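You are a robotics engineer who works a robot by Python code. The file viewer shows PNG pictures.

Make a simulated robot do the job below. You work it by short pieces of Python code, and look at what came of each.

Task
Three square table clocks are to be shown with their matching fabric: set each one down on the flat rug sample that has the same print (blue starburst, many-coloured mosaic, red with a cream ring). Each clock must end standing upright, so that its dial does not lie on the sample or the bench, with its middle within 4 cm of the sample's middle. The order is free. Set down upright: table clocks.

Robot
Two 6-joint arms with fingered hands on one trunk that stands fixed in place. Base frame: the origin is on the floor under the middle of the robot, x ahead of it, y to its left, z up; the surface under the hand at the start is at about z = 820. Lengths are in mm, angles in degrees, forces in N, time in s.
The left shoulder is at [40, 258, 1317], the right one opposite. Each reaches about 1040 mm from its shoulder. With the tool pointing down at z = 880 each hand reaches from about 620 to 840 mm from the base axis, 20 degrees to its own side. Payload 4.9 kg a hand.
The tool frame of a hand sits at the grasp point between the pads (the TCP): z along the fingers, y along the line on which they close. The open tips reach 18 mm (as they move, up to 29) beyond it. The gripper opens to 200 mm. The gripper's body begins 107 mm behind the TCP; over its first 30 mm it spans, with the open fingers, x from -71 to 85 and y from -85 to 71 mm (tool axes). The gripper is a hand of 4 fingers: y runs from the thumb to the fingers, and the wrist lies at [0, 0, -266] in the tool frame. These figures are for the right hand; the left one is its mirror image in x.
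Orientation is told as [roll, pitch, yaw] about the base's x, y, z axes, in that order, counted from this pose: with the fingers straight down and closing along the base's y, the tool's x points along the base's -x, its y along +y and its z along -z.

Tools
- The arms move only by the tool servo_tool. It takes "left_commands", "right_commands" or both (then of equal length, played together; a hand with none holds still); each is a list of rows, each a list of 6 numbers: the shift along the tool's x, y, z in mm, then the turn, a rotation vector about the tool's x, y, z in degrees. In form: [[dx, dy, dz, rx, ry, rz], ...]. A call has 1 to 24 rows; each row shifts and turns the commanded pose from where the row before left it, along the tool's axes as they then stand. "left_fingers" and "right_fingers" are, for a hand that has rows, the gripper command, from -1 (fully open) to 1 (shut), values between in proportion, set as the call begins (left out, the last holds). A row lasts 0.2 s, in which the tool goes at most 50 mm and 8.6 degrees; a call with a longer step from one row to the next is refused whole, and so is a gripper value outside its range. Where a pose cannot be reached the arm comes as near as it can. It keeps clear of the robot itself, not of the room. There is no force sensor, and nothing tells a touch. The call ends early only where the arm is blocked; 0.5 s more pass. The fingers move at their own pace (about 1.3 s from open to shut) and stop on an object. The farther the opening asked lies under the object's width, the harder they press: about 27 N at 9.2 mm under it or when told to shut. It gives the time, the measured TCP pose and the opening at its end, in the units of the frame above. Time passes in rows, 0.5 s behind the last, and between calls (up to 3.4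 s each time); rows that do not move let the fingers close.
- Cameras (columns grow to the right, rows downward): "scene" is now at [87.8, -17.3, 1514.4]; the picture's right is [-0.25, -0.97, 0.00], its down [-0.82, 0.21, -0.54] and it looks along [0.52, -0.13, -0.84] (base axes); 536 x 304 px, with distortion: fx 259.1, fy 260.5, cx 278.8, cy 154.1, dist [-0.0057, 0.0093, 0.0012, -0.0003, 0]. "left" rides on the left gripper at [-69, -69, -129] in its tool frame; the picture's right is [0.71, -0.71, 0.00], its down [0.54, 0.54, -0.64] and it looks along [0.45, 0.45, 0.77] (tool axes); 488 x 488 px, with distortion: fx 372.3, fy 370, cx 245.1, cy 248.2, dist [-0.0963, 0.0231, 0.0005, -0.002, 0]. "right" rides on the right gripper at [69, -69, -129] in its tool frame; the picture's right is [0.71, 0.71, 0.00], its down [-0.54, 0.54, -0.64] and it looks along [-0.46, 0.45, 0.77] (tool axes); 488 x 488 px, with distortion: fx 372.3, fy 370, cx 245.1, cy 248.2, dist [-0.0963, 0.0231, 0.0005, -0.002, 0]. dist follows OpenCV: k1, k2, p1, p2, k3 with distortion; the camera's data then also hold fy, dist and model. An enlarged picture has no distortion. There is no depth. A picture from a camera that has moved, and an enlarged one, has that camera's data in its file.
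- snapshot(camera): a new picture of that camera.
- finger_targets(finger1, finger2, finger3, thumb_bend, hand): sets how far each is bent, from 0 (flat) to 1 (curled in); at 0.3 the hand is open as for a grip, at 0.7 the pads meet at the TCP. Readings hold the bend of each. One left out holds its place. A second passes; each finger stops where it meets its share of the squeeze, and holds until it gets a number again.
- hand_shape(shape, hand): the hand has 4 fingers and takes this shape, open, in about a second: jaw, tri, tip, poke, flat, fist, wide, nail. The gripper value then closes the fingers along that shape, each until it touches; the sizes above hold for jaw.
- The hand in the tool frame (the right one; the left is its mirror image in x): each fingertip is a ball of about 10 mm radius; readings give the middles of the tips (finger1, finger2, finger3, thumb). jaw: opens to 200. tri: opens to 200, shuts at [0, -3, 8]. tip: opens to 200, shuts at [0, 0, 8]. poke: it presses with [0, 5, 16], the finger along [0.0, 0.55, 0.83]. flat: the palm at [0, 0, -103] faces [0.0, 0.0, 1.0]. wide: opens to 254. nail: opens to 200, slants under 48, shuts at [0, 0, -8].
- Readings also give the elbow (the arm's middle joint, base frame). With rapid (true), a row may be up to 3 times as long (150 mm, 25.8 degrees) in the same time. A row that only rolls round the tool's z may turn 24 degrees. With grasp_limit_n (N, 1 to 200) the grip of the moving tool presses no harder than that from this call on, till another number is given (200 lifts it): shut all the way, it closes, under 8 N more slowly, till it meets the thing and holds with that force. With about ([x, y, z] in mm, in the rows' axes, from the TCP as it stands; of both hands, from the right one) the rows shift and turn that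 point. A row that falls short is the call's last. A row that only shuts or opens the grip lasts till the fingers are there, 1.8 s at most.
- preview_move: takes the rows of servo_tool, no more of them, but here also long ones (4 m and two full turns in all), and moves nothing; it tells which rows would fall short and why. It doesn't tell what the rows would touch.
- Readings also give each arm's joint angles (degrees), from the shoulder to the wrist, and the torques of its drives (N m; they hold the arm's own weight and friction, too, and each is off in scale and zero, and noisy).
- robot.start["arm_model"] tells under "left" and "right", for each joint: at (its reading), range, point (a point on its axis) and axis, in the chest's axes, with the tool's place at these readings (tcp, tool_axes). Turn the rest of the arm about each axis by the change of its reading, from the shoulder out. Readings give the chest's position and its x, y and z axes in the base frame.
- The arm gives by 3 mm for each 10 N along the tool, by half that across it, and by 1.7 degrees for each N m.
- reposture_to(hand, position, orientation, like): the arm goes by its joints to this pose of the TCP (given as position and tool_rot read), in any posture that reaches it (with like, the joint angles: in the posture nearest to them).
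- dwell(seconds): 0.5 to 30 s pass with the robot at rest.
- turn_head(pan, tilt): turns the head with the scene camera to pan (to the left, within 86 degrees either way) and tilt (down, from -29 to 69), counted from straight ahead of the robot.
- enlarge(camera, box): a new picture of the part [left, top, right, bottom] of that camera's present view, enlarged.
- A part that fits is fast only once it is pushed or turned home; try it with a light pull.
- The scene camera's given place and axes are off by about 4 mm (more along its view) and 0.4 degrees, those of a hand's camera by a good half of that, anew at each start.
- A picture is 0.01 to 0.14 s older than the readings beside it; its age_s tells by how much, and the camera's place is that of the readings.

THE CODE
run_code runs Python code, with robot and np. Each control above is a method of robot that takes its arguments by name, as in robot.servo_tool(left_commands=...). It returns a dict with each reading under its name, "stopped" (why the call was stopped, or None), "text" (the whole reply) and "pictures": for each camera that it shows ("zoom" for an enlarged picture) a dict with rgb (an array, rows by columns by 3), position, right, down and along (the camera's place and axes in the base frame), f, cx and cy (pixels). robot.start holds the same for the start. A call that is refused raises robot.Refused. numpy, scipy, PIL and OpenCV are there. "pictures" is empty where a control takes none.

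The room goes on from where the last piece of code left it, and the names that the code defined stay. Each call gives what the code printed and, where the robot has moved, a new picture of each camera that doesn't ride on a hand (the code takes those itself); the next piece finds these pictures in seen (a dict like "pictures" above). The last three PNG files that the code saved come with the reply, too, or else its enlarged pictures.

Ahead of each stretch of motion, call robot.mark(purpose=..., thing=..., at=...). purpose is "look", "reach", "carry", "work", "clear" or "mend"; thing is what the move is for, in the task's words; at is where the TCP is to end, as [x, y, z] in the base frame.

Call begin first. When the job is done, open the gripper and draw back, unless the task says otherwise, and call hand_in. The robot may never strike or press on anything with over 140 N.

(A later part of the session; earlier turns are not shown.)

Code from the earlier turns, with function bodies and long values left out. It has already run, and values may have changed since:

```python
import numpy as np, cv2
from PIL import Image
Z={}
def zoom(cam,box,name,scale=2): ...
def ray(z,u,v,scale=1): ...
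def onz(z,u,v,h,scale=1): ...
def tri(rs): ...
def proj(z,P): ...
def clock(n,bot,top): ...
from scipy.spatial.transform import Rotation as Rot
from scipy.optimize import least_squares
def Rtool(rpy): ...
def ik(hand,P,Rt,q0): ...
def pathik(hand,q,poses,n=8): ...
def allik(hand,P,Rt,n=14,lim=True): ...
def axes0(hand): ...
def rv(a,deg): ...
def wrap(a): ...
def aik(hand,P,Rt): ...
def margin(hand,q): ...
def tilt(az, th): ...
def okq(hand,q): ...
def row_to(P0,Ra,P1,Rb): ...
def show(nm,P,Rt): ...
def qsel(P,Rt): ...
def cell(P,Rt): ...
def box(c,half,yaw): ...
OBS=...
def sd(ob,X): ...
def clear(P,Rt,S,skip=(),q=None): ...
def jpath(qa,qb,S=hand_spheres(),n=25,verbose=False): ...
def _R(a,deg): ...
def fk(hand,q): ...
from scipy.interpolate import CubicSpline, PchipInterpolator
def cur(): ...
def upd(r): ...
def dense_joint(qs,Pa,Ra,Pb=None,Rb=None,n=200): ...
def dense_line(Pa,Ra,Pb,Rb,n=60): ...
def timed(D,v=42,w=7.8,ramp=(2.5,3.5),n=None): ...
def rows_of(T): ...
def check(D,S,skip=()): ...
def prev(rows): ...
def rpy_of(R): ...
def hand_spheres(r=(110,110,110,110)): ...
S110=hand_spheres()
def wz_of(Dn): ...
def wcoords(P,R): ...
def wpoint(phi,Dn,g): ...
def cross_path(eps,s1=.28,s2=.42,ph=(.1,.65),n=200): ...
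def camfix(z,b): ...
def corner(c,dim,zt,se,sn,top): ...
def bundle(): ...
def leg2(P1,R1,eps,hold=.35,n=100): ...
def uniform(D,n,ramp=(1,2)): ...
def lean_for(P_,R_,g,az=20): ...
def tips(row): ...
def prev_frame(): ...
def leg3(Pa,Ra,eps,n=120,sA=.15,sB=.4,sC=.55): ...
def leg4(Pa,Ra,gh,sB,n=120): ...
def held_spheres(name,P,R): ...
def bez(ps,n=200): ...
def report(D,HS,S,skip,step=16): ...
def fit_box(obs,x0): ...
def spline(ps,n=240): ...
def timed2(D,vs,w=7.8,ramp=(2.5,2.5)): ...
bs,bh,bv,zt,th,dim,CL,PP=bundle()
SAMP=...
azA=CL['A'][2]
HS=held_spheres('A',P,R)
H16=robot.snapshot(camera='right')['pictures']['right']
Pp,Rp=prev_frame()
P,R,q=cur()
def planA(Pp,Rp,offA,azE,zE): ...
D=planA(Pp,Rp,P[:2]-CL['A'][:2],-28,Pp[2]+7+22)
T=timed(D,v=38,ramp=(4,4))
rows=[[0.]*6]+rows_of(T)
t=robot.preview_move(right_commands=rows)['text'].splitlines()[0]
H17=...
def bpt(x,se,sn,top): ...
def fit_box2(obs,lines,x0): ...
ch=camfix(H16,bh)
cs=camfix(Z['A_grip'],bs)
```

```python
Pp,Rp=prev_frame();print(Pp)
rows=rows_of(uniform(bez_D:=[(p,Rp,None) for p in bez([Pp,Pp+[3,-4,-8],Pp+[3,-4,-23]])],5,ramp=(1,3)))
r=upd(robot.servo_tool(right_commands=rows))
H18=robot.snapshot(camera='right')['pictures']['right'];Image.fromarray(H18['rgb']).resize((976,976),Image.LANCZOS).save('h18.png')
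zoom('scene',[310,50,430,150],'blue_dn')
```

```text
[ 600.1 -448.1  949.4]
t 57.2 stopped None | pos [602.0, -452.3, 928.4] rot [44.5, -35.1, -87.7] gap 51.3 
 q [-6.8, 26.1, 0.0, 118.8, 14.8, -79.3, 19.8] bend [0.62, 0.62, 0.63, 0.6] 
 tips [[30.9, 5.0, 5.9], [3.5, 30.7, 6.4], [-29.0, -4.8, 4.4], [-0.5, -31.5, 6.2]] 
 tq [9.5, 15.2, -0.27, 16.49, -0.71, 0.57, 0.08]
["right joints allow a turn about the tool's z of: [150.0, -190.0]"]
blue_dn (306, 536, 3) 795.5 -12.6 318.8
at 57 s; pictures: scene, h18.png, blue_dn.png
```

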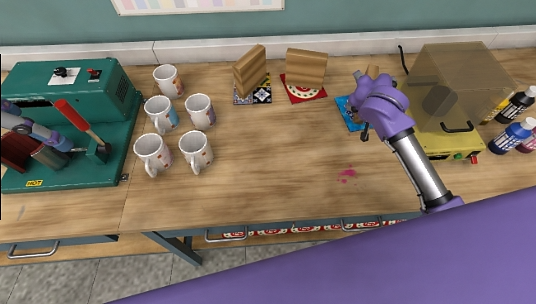

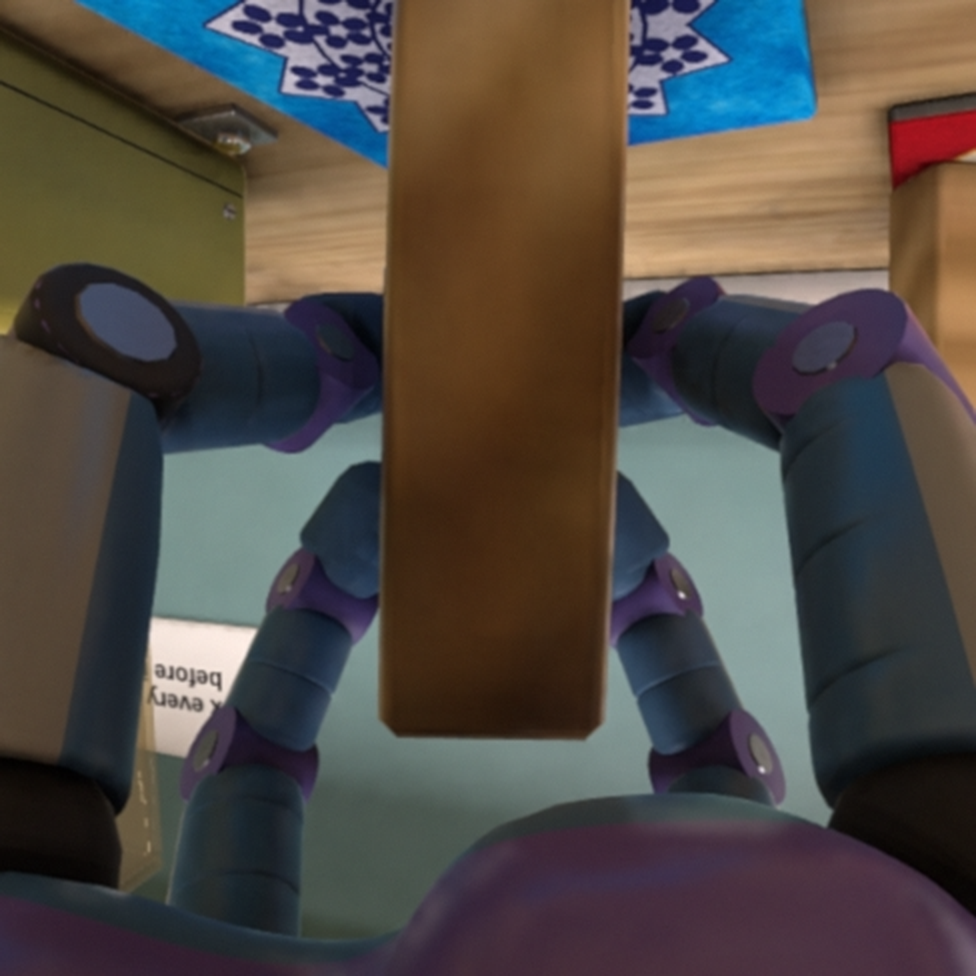

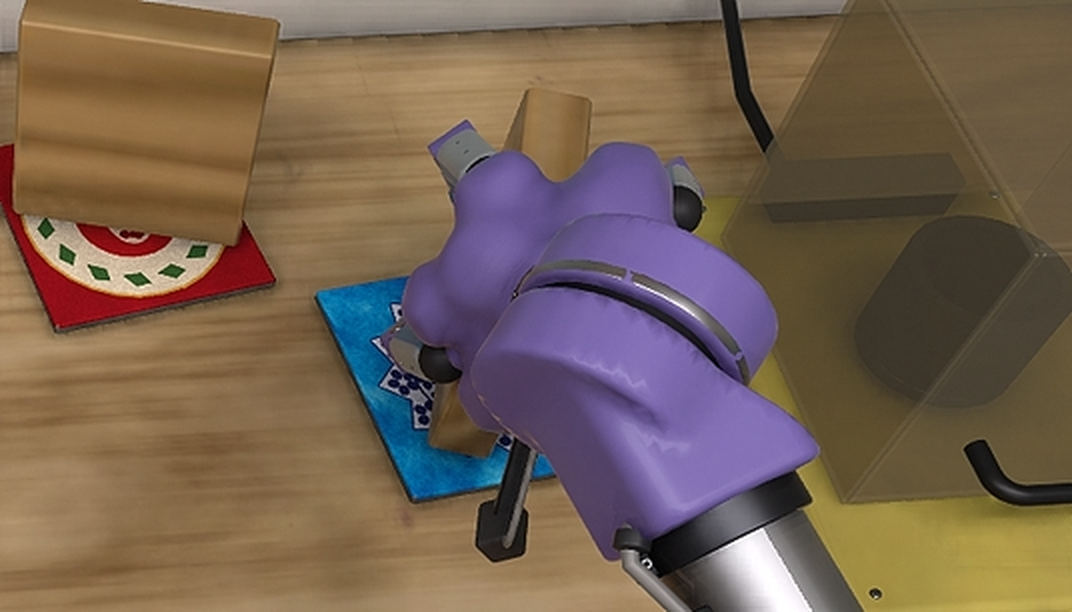

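```python
robot.mark(purpose='clear',thing='blue starburst table clock',at=[540,-400,1080])
r=upd(robot.servo_tool(right_commands=[[0,0,0,0,0,0]],right_fingers=-0.35))
H19=robot.snapshot(camera='right')['pictures']['right'];Image.fromarray(H19['rgb']).resize((976,976),Image.LANCZOS).save('h19.png')
zoom('scene',[310,50,430,150],'blue_rel')
OBS['A']=box([613,-455,895],[68.6,16.4,69],-27.5)
Pp,Rp=prev_frame();S78=hand_spheres((78,)*4)
eE=np.array([np.cos(np.radians(-28)),np.sin(np.radians(-28)),0])
pts=bez([Pp,Pp-eE*25+[0,0,60],Pp-eE*50+[0,0,120],Pp-eE*45+[10,25,175]])
D=[(p,Rp,None) for p in pts];report(D,None,S78,(),step=20)
T=timed(D,v=34,ramp=(3,3));rows=rows_of(T);prev(rows)
```

```text
t 58.5 stopped None | pos [603.5, -451.5, 925.7] rot [44.4, -34.8, -87.5] gap 133.5 
 q [-6.8, 26.1, 0.0, 118.7, 14.9, -79.3, 19.8] bend [0.43, 0.43, 0.43, 0.43] 
 tips [[76.4, 0.4, 9.0], [-1.0, 76.8, 7.7], [-77.1, 0.0, 8.3], [-0.3, -76.8, 8.4]] 
 tq [10.4, 16.17, -0.21, 16.6, -0.66, 0.37, 0.01]
["right joints allow a turn about the tool's z of: [150.0, -190.0]"]
blue_rel (306, 536, 3) 795.5 -12.6 318.8
[ 602.5 -452.   926.2] lean 54 az -28 q [ -6.6  26.2   0.  118.7  15.1 -79.6  19.8] hand:A 26
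[ 595.9 -448.4  944.3] lean 54 az -28 q [ -6.7  27.6   0.  121.5  17.5 -83.1  21.5] hand:A 27
[ 589.5 -444.8  962.4] lean 54 az -28 q [ -6.7  29.    0.  124.1  19.9 -86.7  23.3] hand:A 27
[ 583.5 -441.   980.4] lean 54 az -28 q [ -6.3  30.4   0.  126.6  22.4 -90.3  25.2] hand:A 28
[ 578.2 -437.1  998.3] lean 54 az -28 q [ -5.7  31.7   0.  128.9  25.1 -94.   27. ] hand:A 29
[ 573.8 -432.9 1016.1] lean 54 az -28 q [ -4.7  32.6   0.  130.9  27.7 -97.8  28.7] hand:A 27
[ 570.6 -428.3 1033.7] lean 54 az -28 q [  -3.2   32.9    0.   132.6   30.3 -101.7   30. ] hand:A 31
[ 568.6 -423.4 1051.1] lean 54 az -28 q [  -1.3   32.5    0.   134.    32.7 -105.8   30.8] hand:A 40
[ 568.2 -418.  1068.4] lean 54 az -28 q [   1.1   31.     0.   135.1   34.7 -110.1   30.9] hand:A 53
[ 569.6 -412.  1085.3] lean 54 az -28 q [   3.9   28.5    0.   135.7   36.  -114.4   30.3] hand:A 67
[ 572.8 -405.8 1101.2] lean 54 az -28 q [   7.    25.1    0.   135.8   36.5 -118.4   29. ] hand:A 80
9 rows: every row is in reach
at 59 s; pictures: scene, h19.png, blue_rel.png
```

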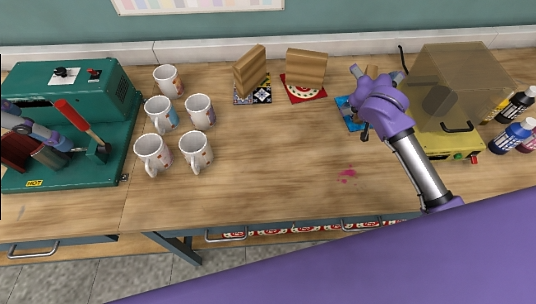

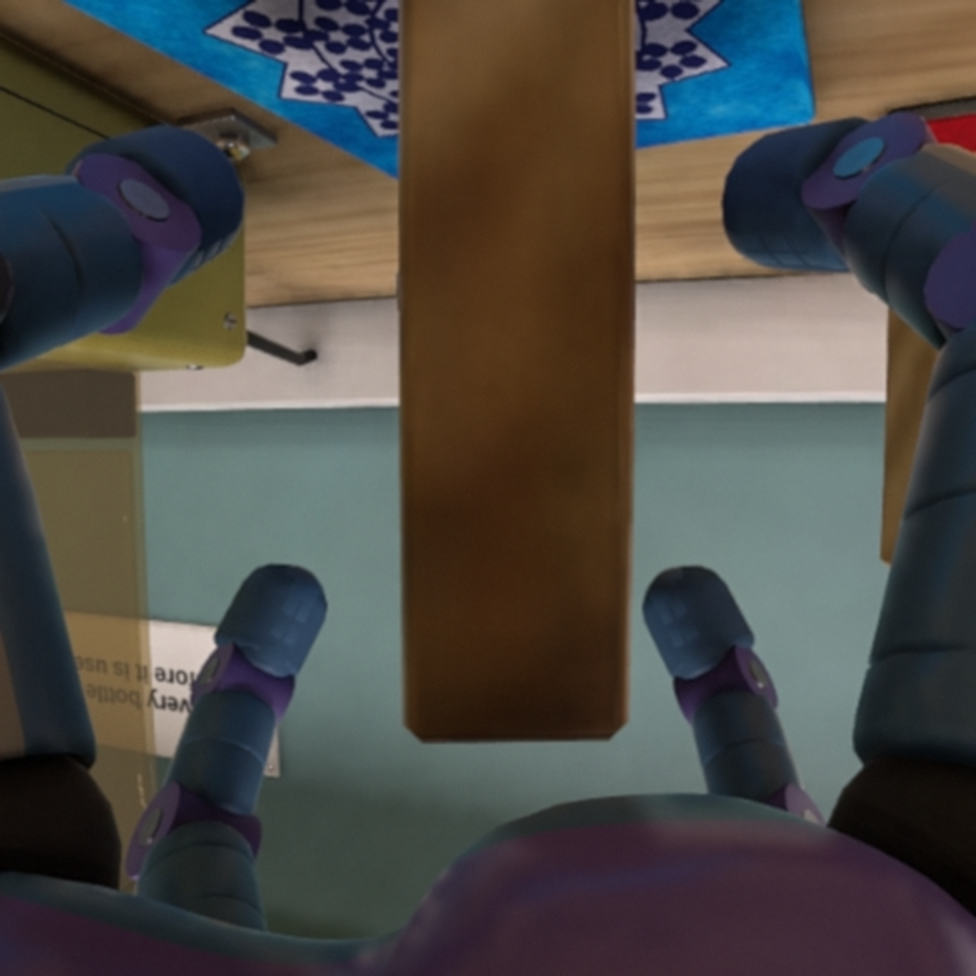

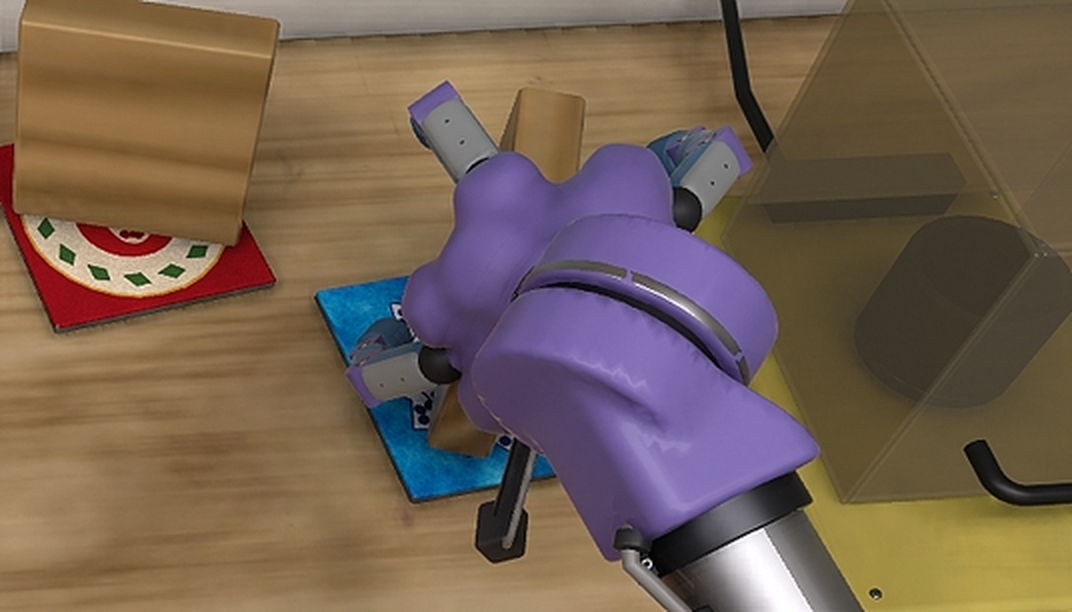

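```python
pts=bez([Pp,Pp-eE*25+[0,0,70],Pp-eE*45+[0,0,150],np.array([580,-380,1115.]),np.array([595,-330,1120.])])
f=np.clip((pts[:,2]-1040)/80,0,1)
D=[(p,rv([0,0,1],14*x*x)@Rp,None) for p,x in zip(pts,f)];report(D,None,S110,(),step=20)
check([(p,R_,qsel(p,R_)) for p,R_,_ in D],S110)
T=timed(D,v=36,ramp=(3,3));rows=rows_of(T)
t=robot.preview_move(right_commands=rows)['text'].splitlines()[0];print(len(rows),t)
mc=min(min(clear(p,R_,S110).values()) for p,R_,_ in D);print(mc)
if 'every' in t and mc>20:
    robot.mark(purpose='clear',thing='blue starburst table clock',at=[595,-330,1120])
    r=upd(robot.servo_tool(right_commands=rows,right_fingers=-1))
    H20=robot.snapshot(camera='right')['pictures']['right'];Image.fromarray(H20['rgb']).resize((976,976),Image.LANCZOS).save('h20.png')
    zoom('scene',[215,30,415,150],'final',scale=3)
```

```text
[ 602.5 -452.   926.2] lean 54 az -28 q [ -6.6  26.2   0.  118.7  15.1 -79.6  19.8] hand:hood 27
[ 594.  -447.2  954.8] lean 54 az -28 q [ -6.4  28.4   0.  122.7  18.9 -85.1  22.4] hand:hood 31
[ 586.7 -441.8  983.4] lean 54 az -28 q [ -5.6  30.4   0.  126.3  22.9 -90.7  25. ] hand:hood 35
[ 581.1 -435.  1011. ] lean 54 az -28 q [ -4.   31.4   0.  129.4  26.7 -96.5  27.1] hand:hood 41
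[ 577.4 -426.2 1036.7] lean 54 az -28 q [  -1.6   30.6    0.   131.8   29.7 -102.4   28.1] hand:A 45
[ 576.  -415.2 1059.8] lean 54 az -27 q [   1.    29.     0.   133.7   32.4 -107.4   27.7] hand:A 46
[ 576.7 -401.7 1079.7] lean 54 az -25 q [   3.3   28.6    0.   135.2   36.1 -110.5   26.7] hand:A 53
[ 579.4 -386.  1095.9] lean 54 az -21 q [   5.4   27.7    0.   136.2   39.5 -112.5   24.5] hand:A 61
[ 583.7 -368.2 1108.2] lean 54 az -18 q [   7.6   24.8    0.   136.7   41.2 -114.2   20.9] hand:A 70
[ 589.3 -349.  1116.2] lean 54 az -15 q [   9.7   18.8    0.   136.6   40.2 -116.    15.7] hand:A 78
[ 595. -330. 1120.] lean 54 az -14 q [  11.3   10.6    0.   136.1   35.8 -116.9    9.3] hand:A 82
clear {'hood': 27, 'mach': 33, 'table': 29, 'A': 34, 'C': 69}
11 every row is in reach
27.321304330104567
t 61.1 stopped None | pos [596.3, -329.9, 1121.6] rot [44.0, -35.1, -73.3] gap 199.2 
 q [11.5, 10.5, 0.0, 136.0, 36.0, -117.3, 9.2] bend [0.3, 0.3, 0.3, 0.29] 
 tips [[110.1, -0.2, 7.8], [-0.5, 110.2, 7.7], [-110.3, -0.4, 7.7], [0.1, -109.0, 8.0]] 
 tq [12.6, 6.25, -0.32, 12.72, -0.36, 0.74, 0.0]
["right joints allow a turn about the tool's z of: [160.0, -180.0]"]
final (306, 536, 3) 662.7 175.0 316.7
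at 61 s; pictures: scene, h20.png, final.png
```

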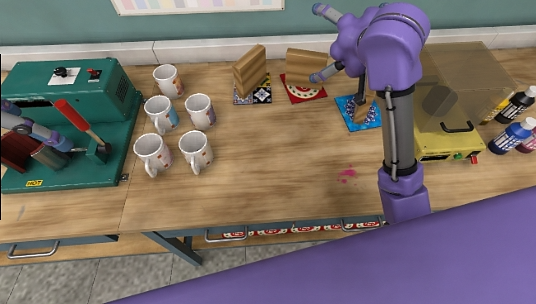

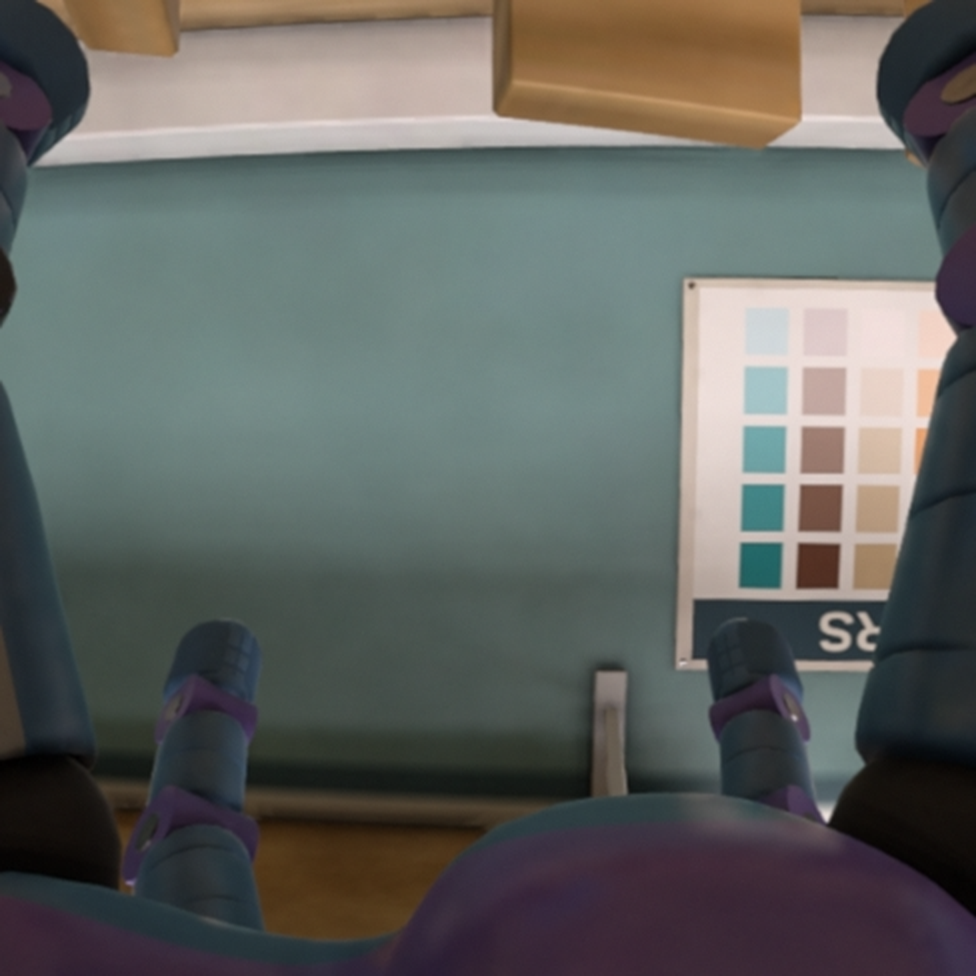

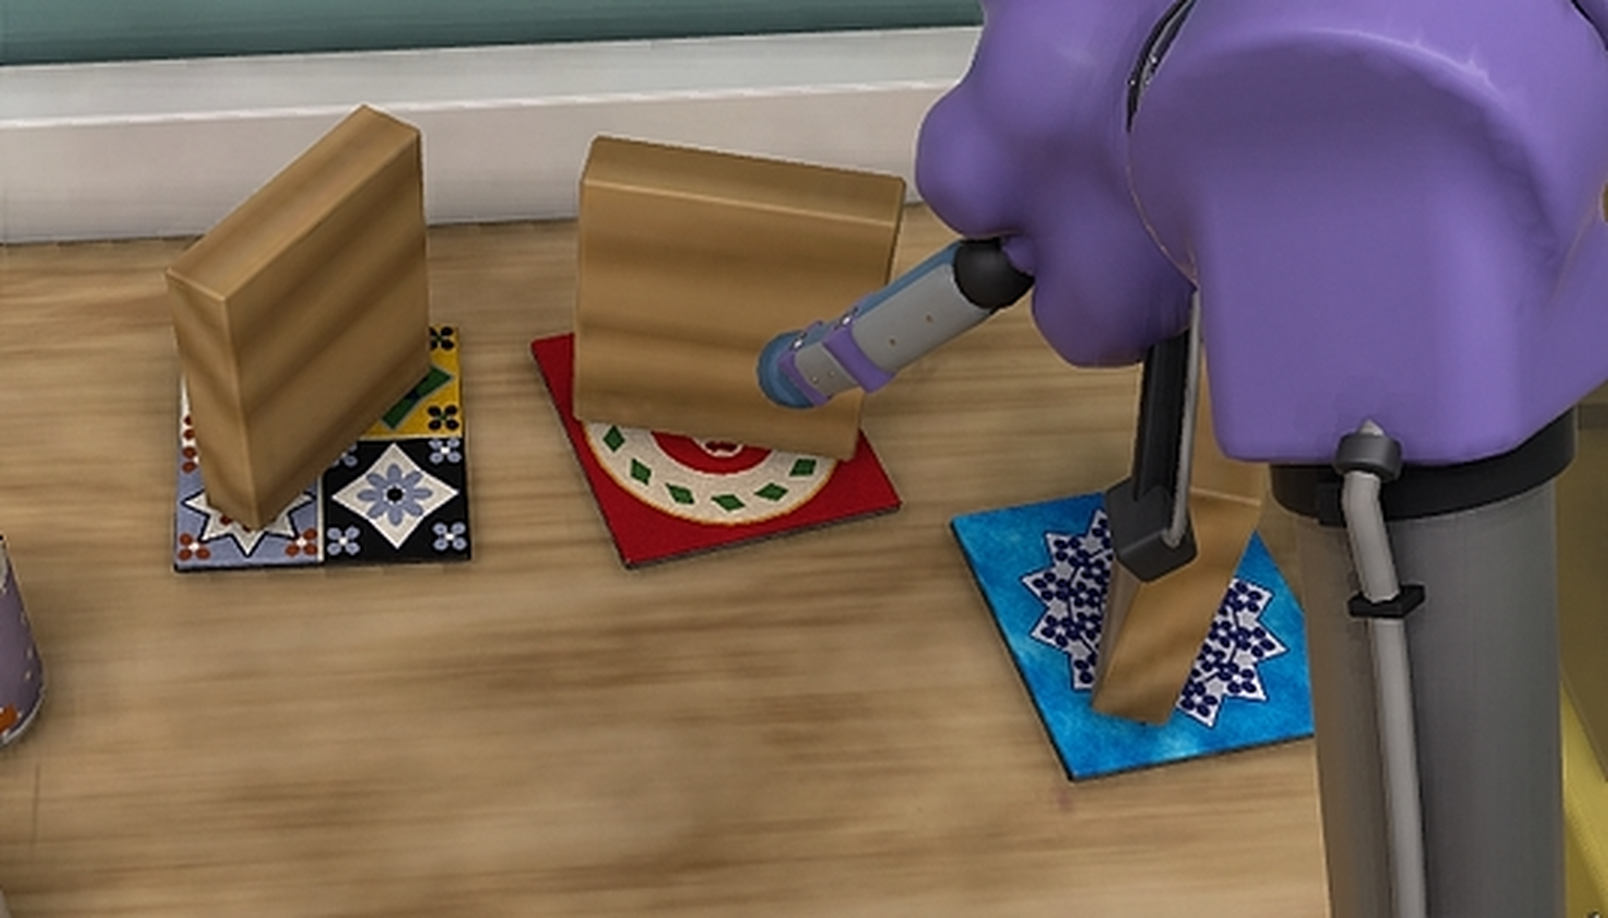

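```python
cs=camfix(Z['final'],bs)
def f3(u,v): return ((u+.5)*2/3-.5,(v+.5)*2/3-.5)
def upright(obs,x0):
    def f(y):
        x=np.array([y[0],y[1],y[2],0,0,y[3]]);o=[]
        for c,se,sn,top,u,v in obs:
            X=bpt(x,se,sn,top);o.append((proj(c,X)-((np.array([u,v])+.5)/2-.5))*((X-c['position'])@c['along'])/c['f'])
        return np.concatenate(o)
    s_=least_squares(f,x0);return s_.x,np.abs(s_.fun).max()
cr=camfix(Z['blue_rel'],bs)
for nm,obs,x0 in [('mosaic',[(cs,-1,-1,1,*f3(164,271)),(cs,-1,1,1,*f3(227,297)),(cs,1,1,1,*f3(422,130)),(cs,1,-1,1,*f3(364,102)),(cs,-1,1,0,*f3(257,532)),(cs,-1,-1,0,*f3(208,507))],[820,-107,895,-50]),
 ('red',[(cs,1,-1,1,*f3(580,179)),(cs,1,1,1,*f3(595,134)),(cs,-1,1,1,*f3(907,177)),(cs,1,-1,0,*f3(572,418)),(cs,-1,-1,0,*f3(854,462))],[785,-297,895,64]),
 ('blue',[(cs,-1,-1,0,*f3(1092,712)),(cs,-1,1,0,*f3(1164,727)),(cs,-1,1,1,*f3(1262,504)),(cr,1,-1,1,519,85),(cr,1,1,1,587,96)],[613,-455,895,-28])]:
    y,e=upright(obs,x0);print(nm,y,'fit err',round(e,1),'off middle',np.linalg.norm(y[:2]-SAMP[nm]).round(1))
a=robot.start['pictures']['scene']['rgb'];b=robot.snapshot(camera='scene')['pictures']['scene']['rgb']
dd=np.clip(np.abs(a.astype(int)-b)*3,0,255).astype(np.uint8)
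Image.fromarray(np.vstack([b,dd])).resize((1072,1216),Image.LANCZOS).save('diff.png')
```

```text
mosaic [ 821.  -108.1  894.5  -49.6] fit err 1.7 off middle 1.8
red [ 779.9 -297.2  899.8   63.5] fit err 1.3 off middle 5.3
blue [ 618.  -453.5  895.2  -29.7] fit err 1.3 off middle 5.1
at 61 s; pictures: diff.png
```

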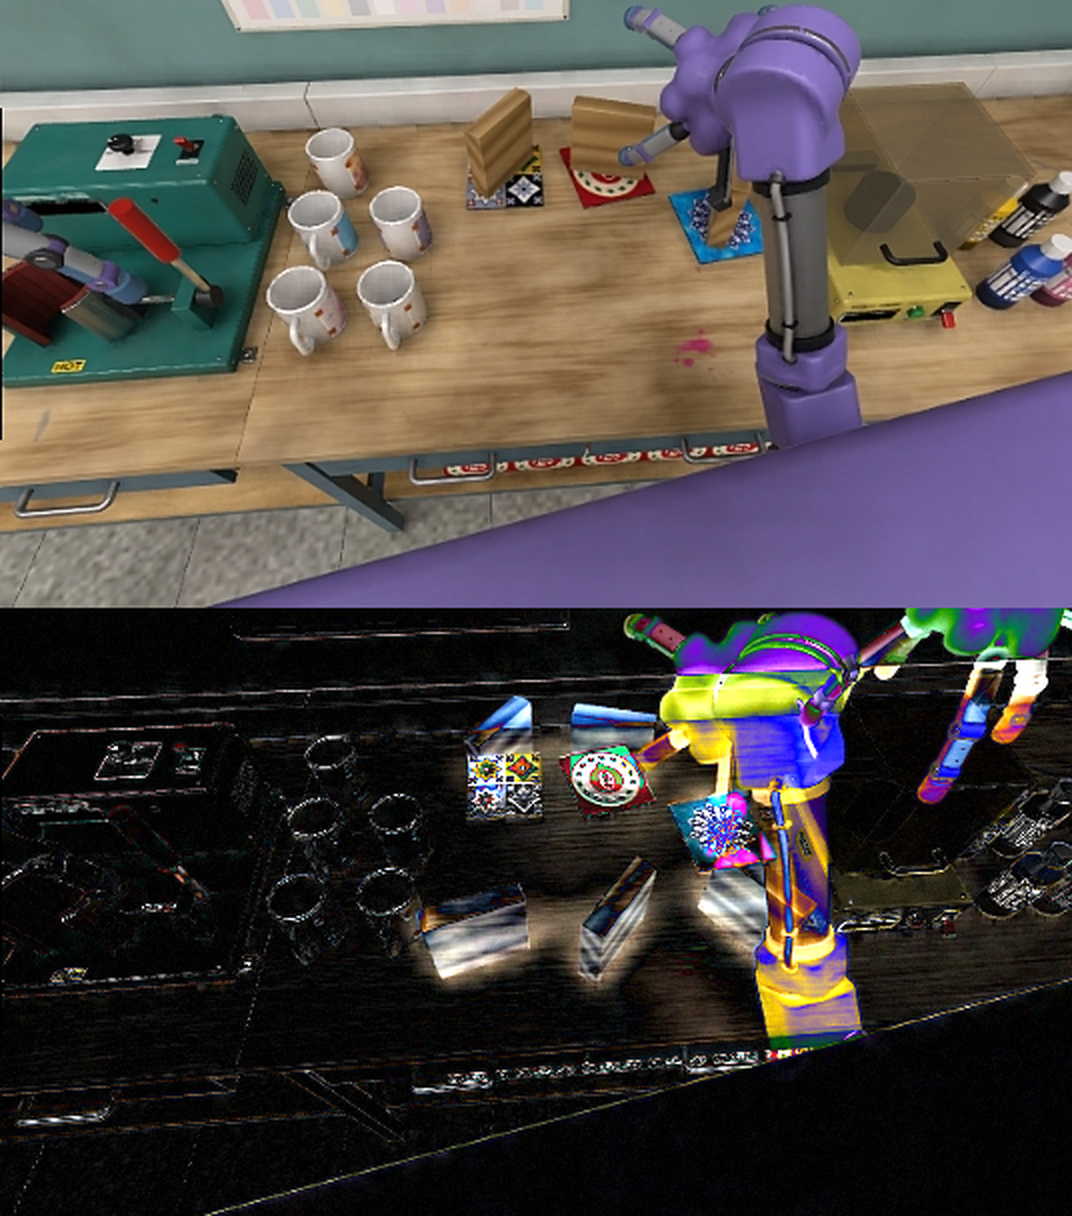

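Request:
hand_in()

```text
Handed in.
```

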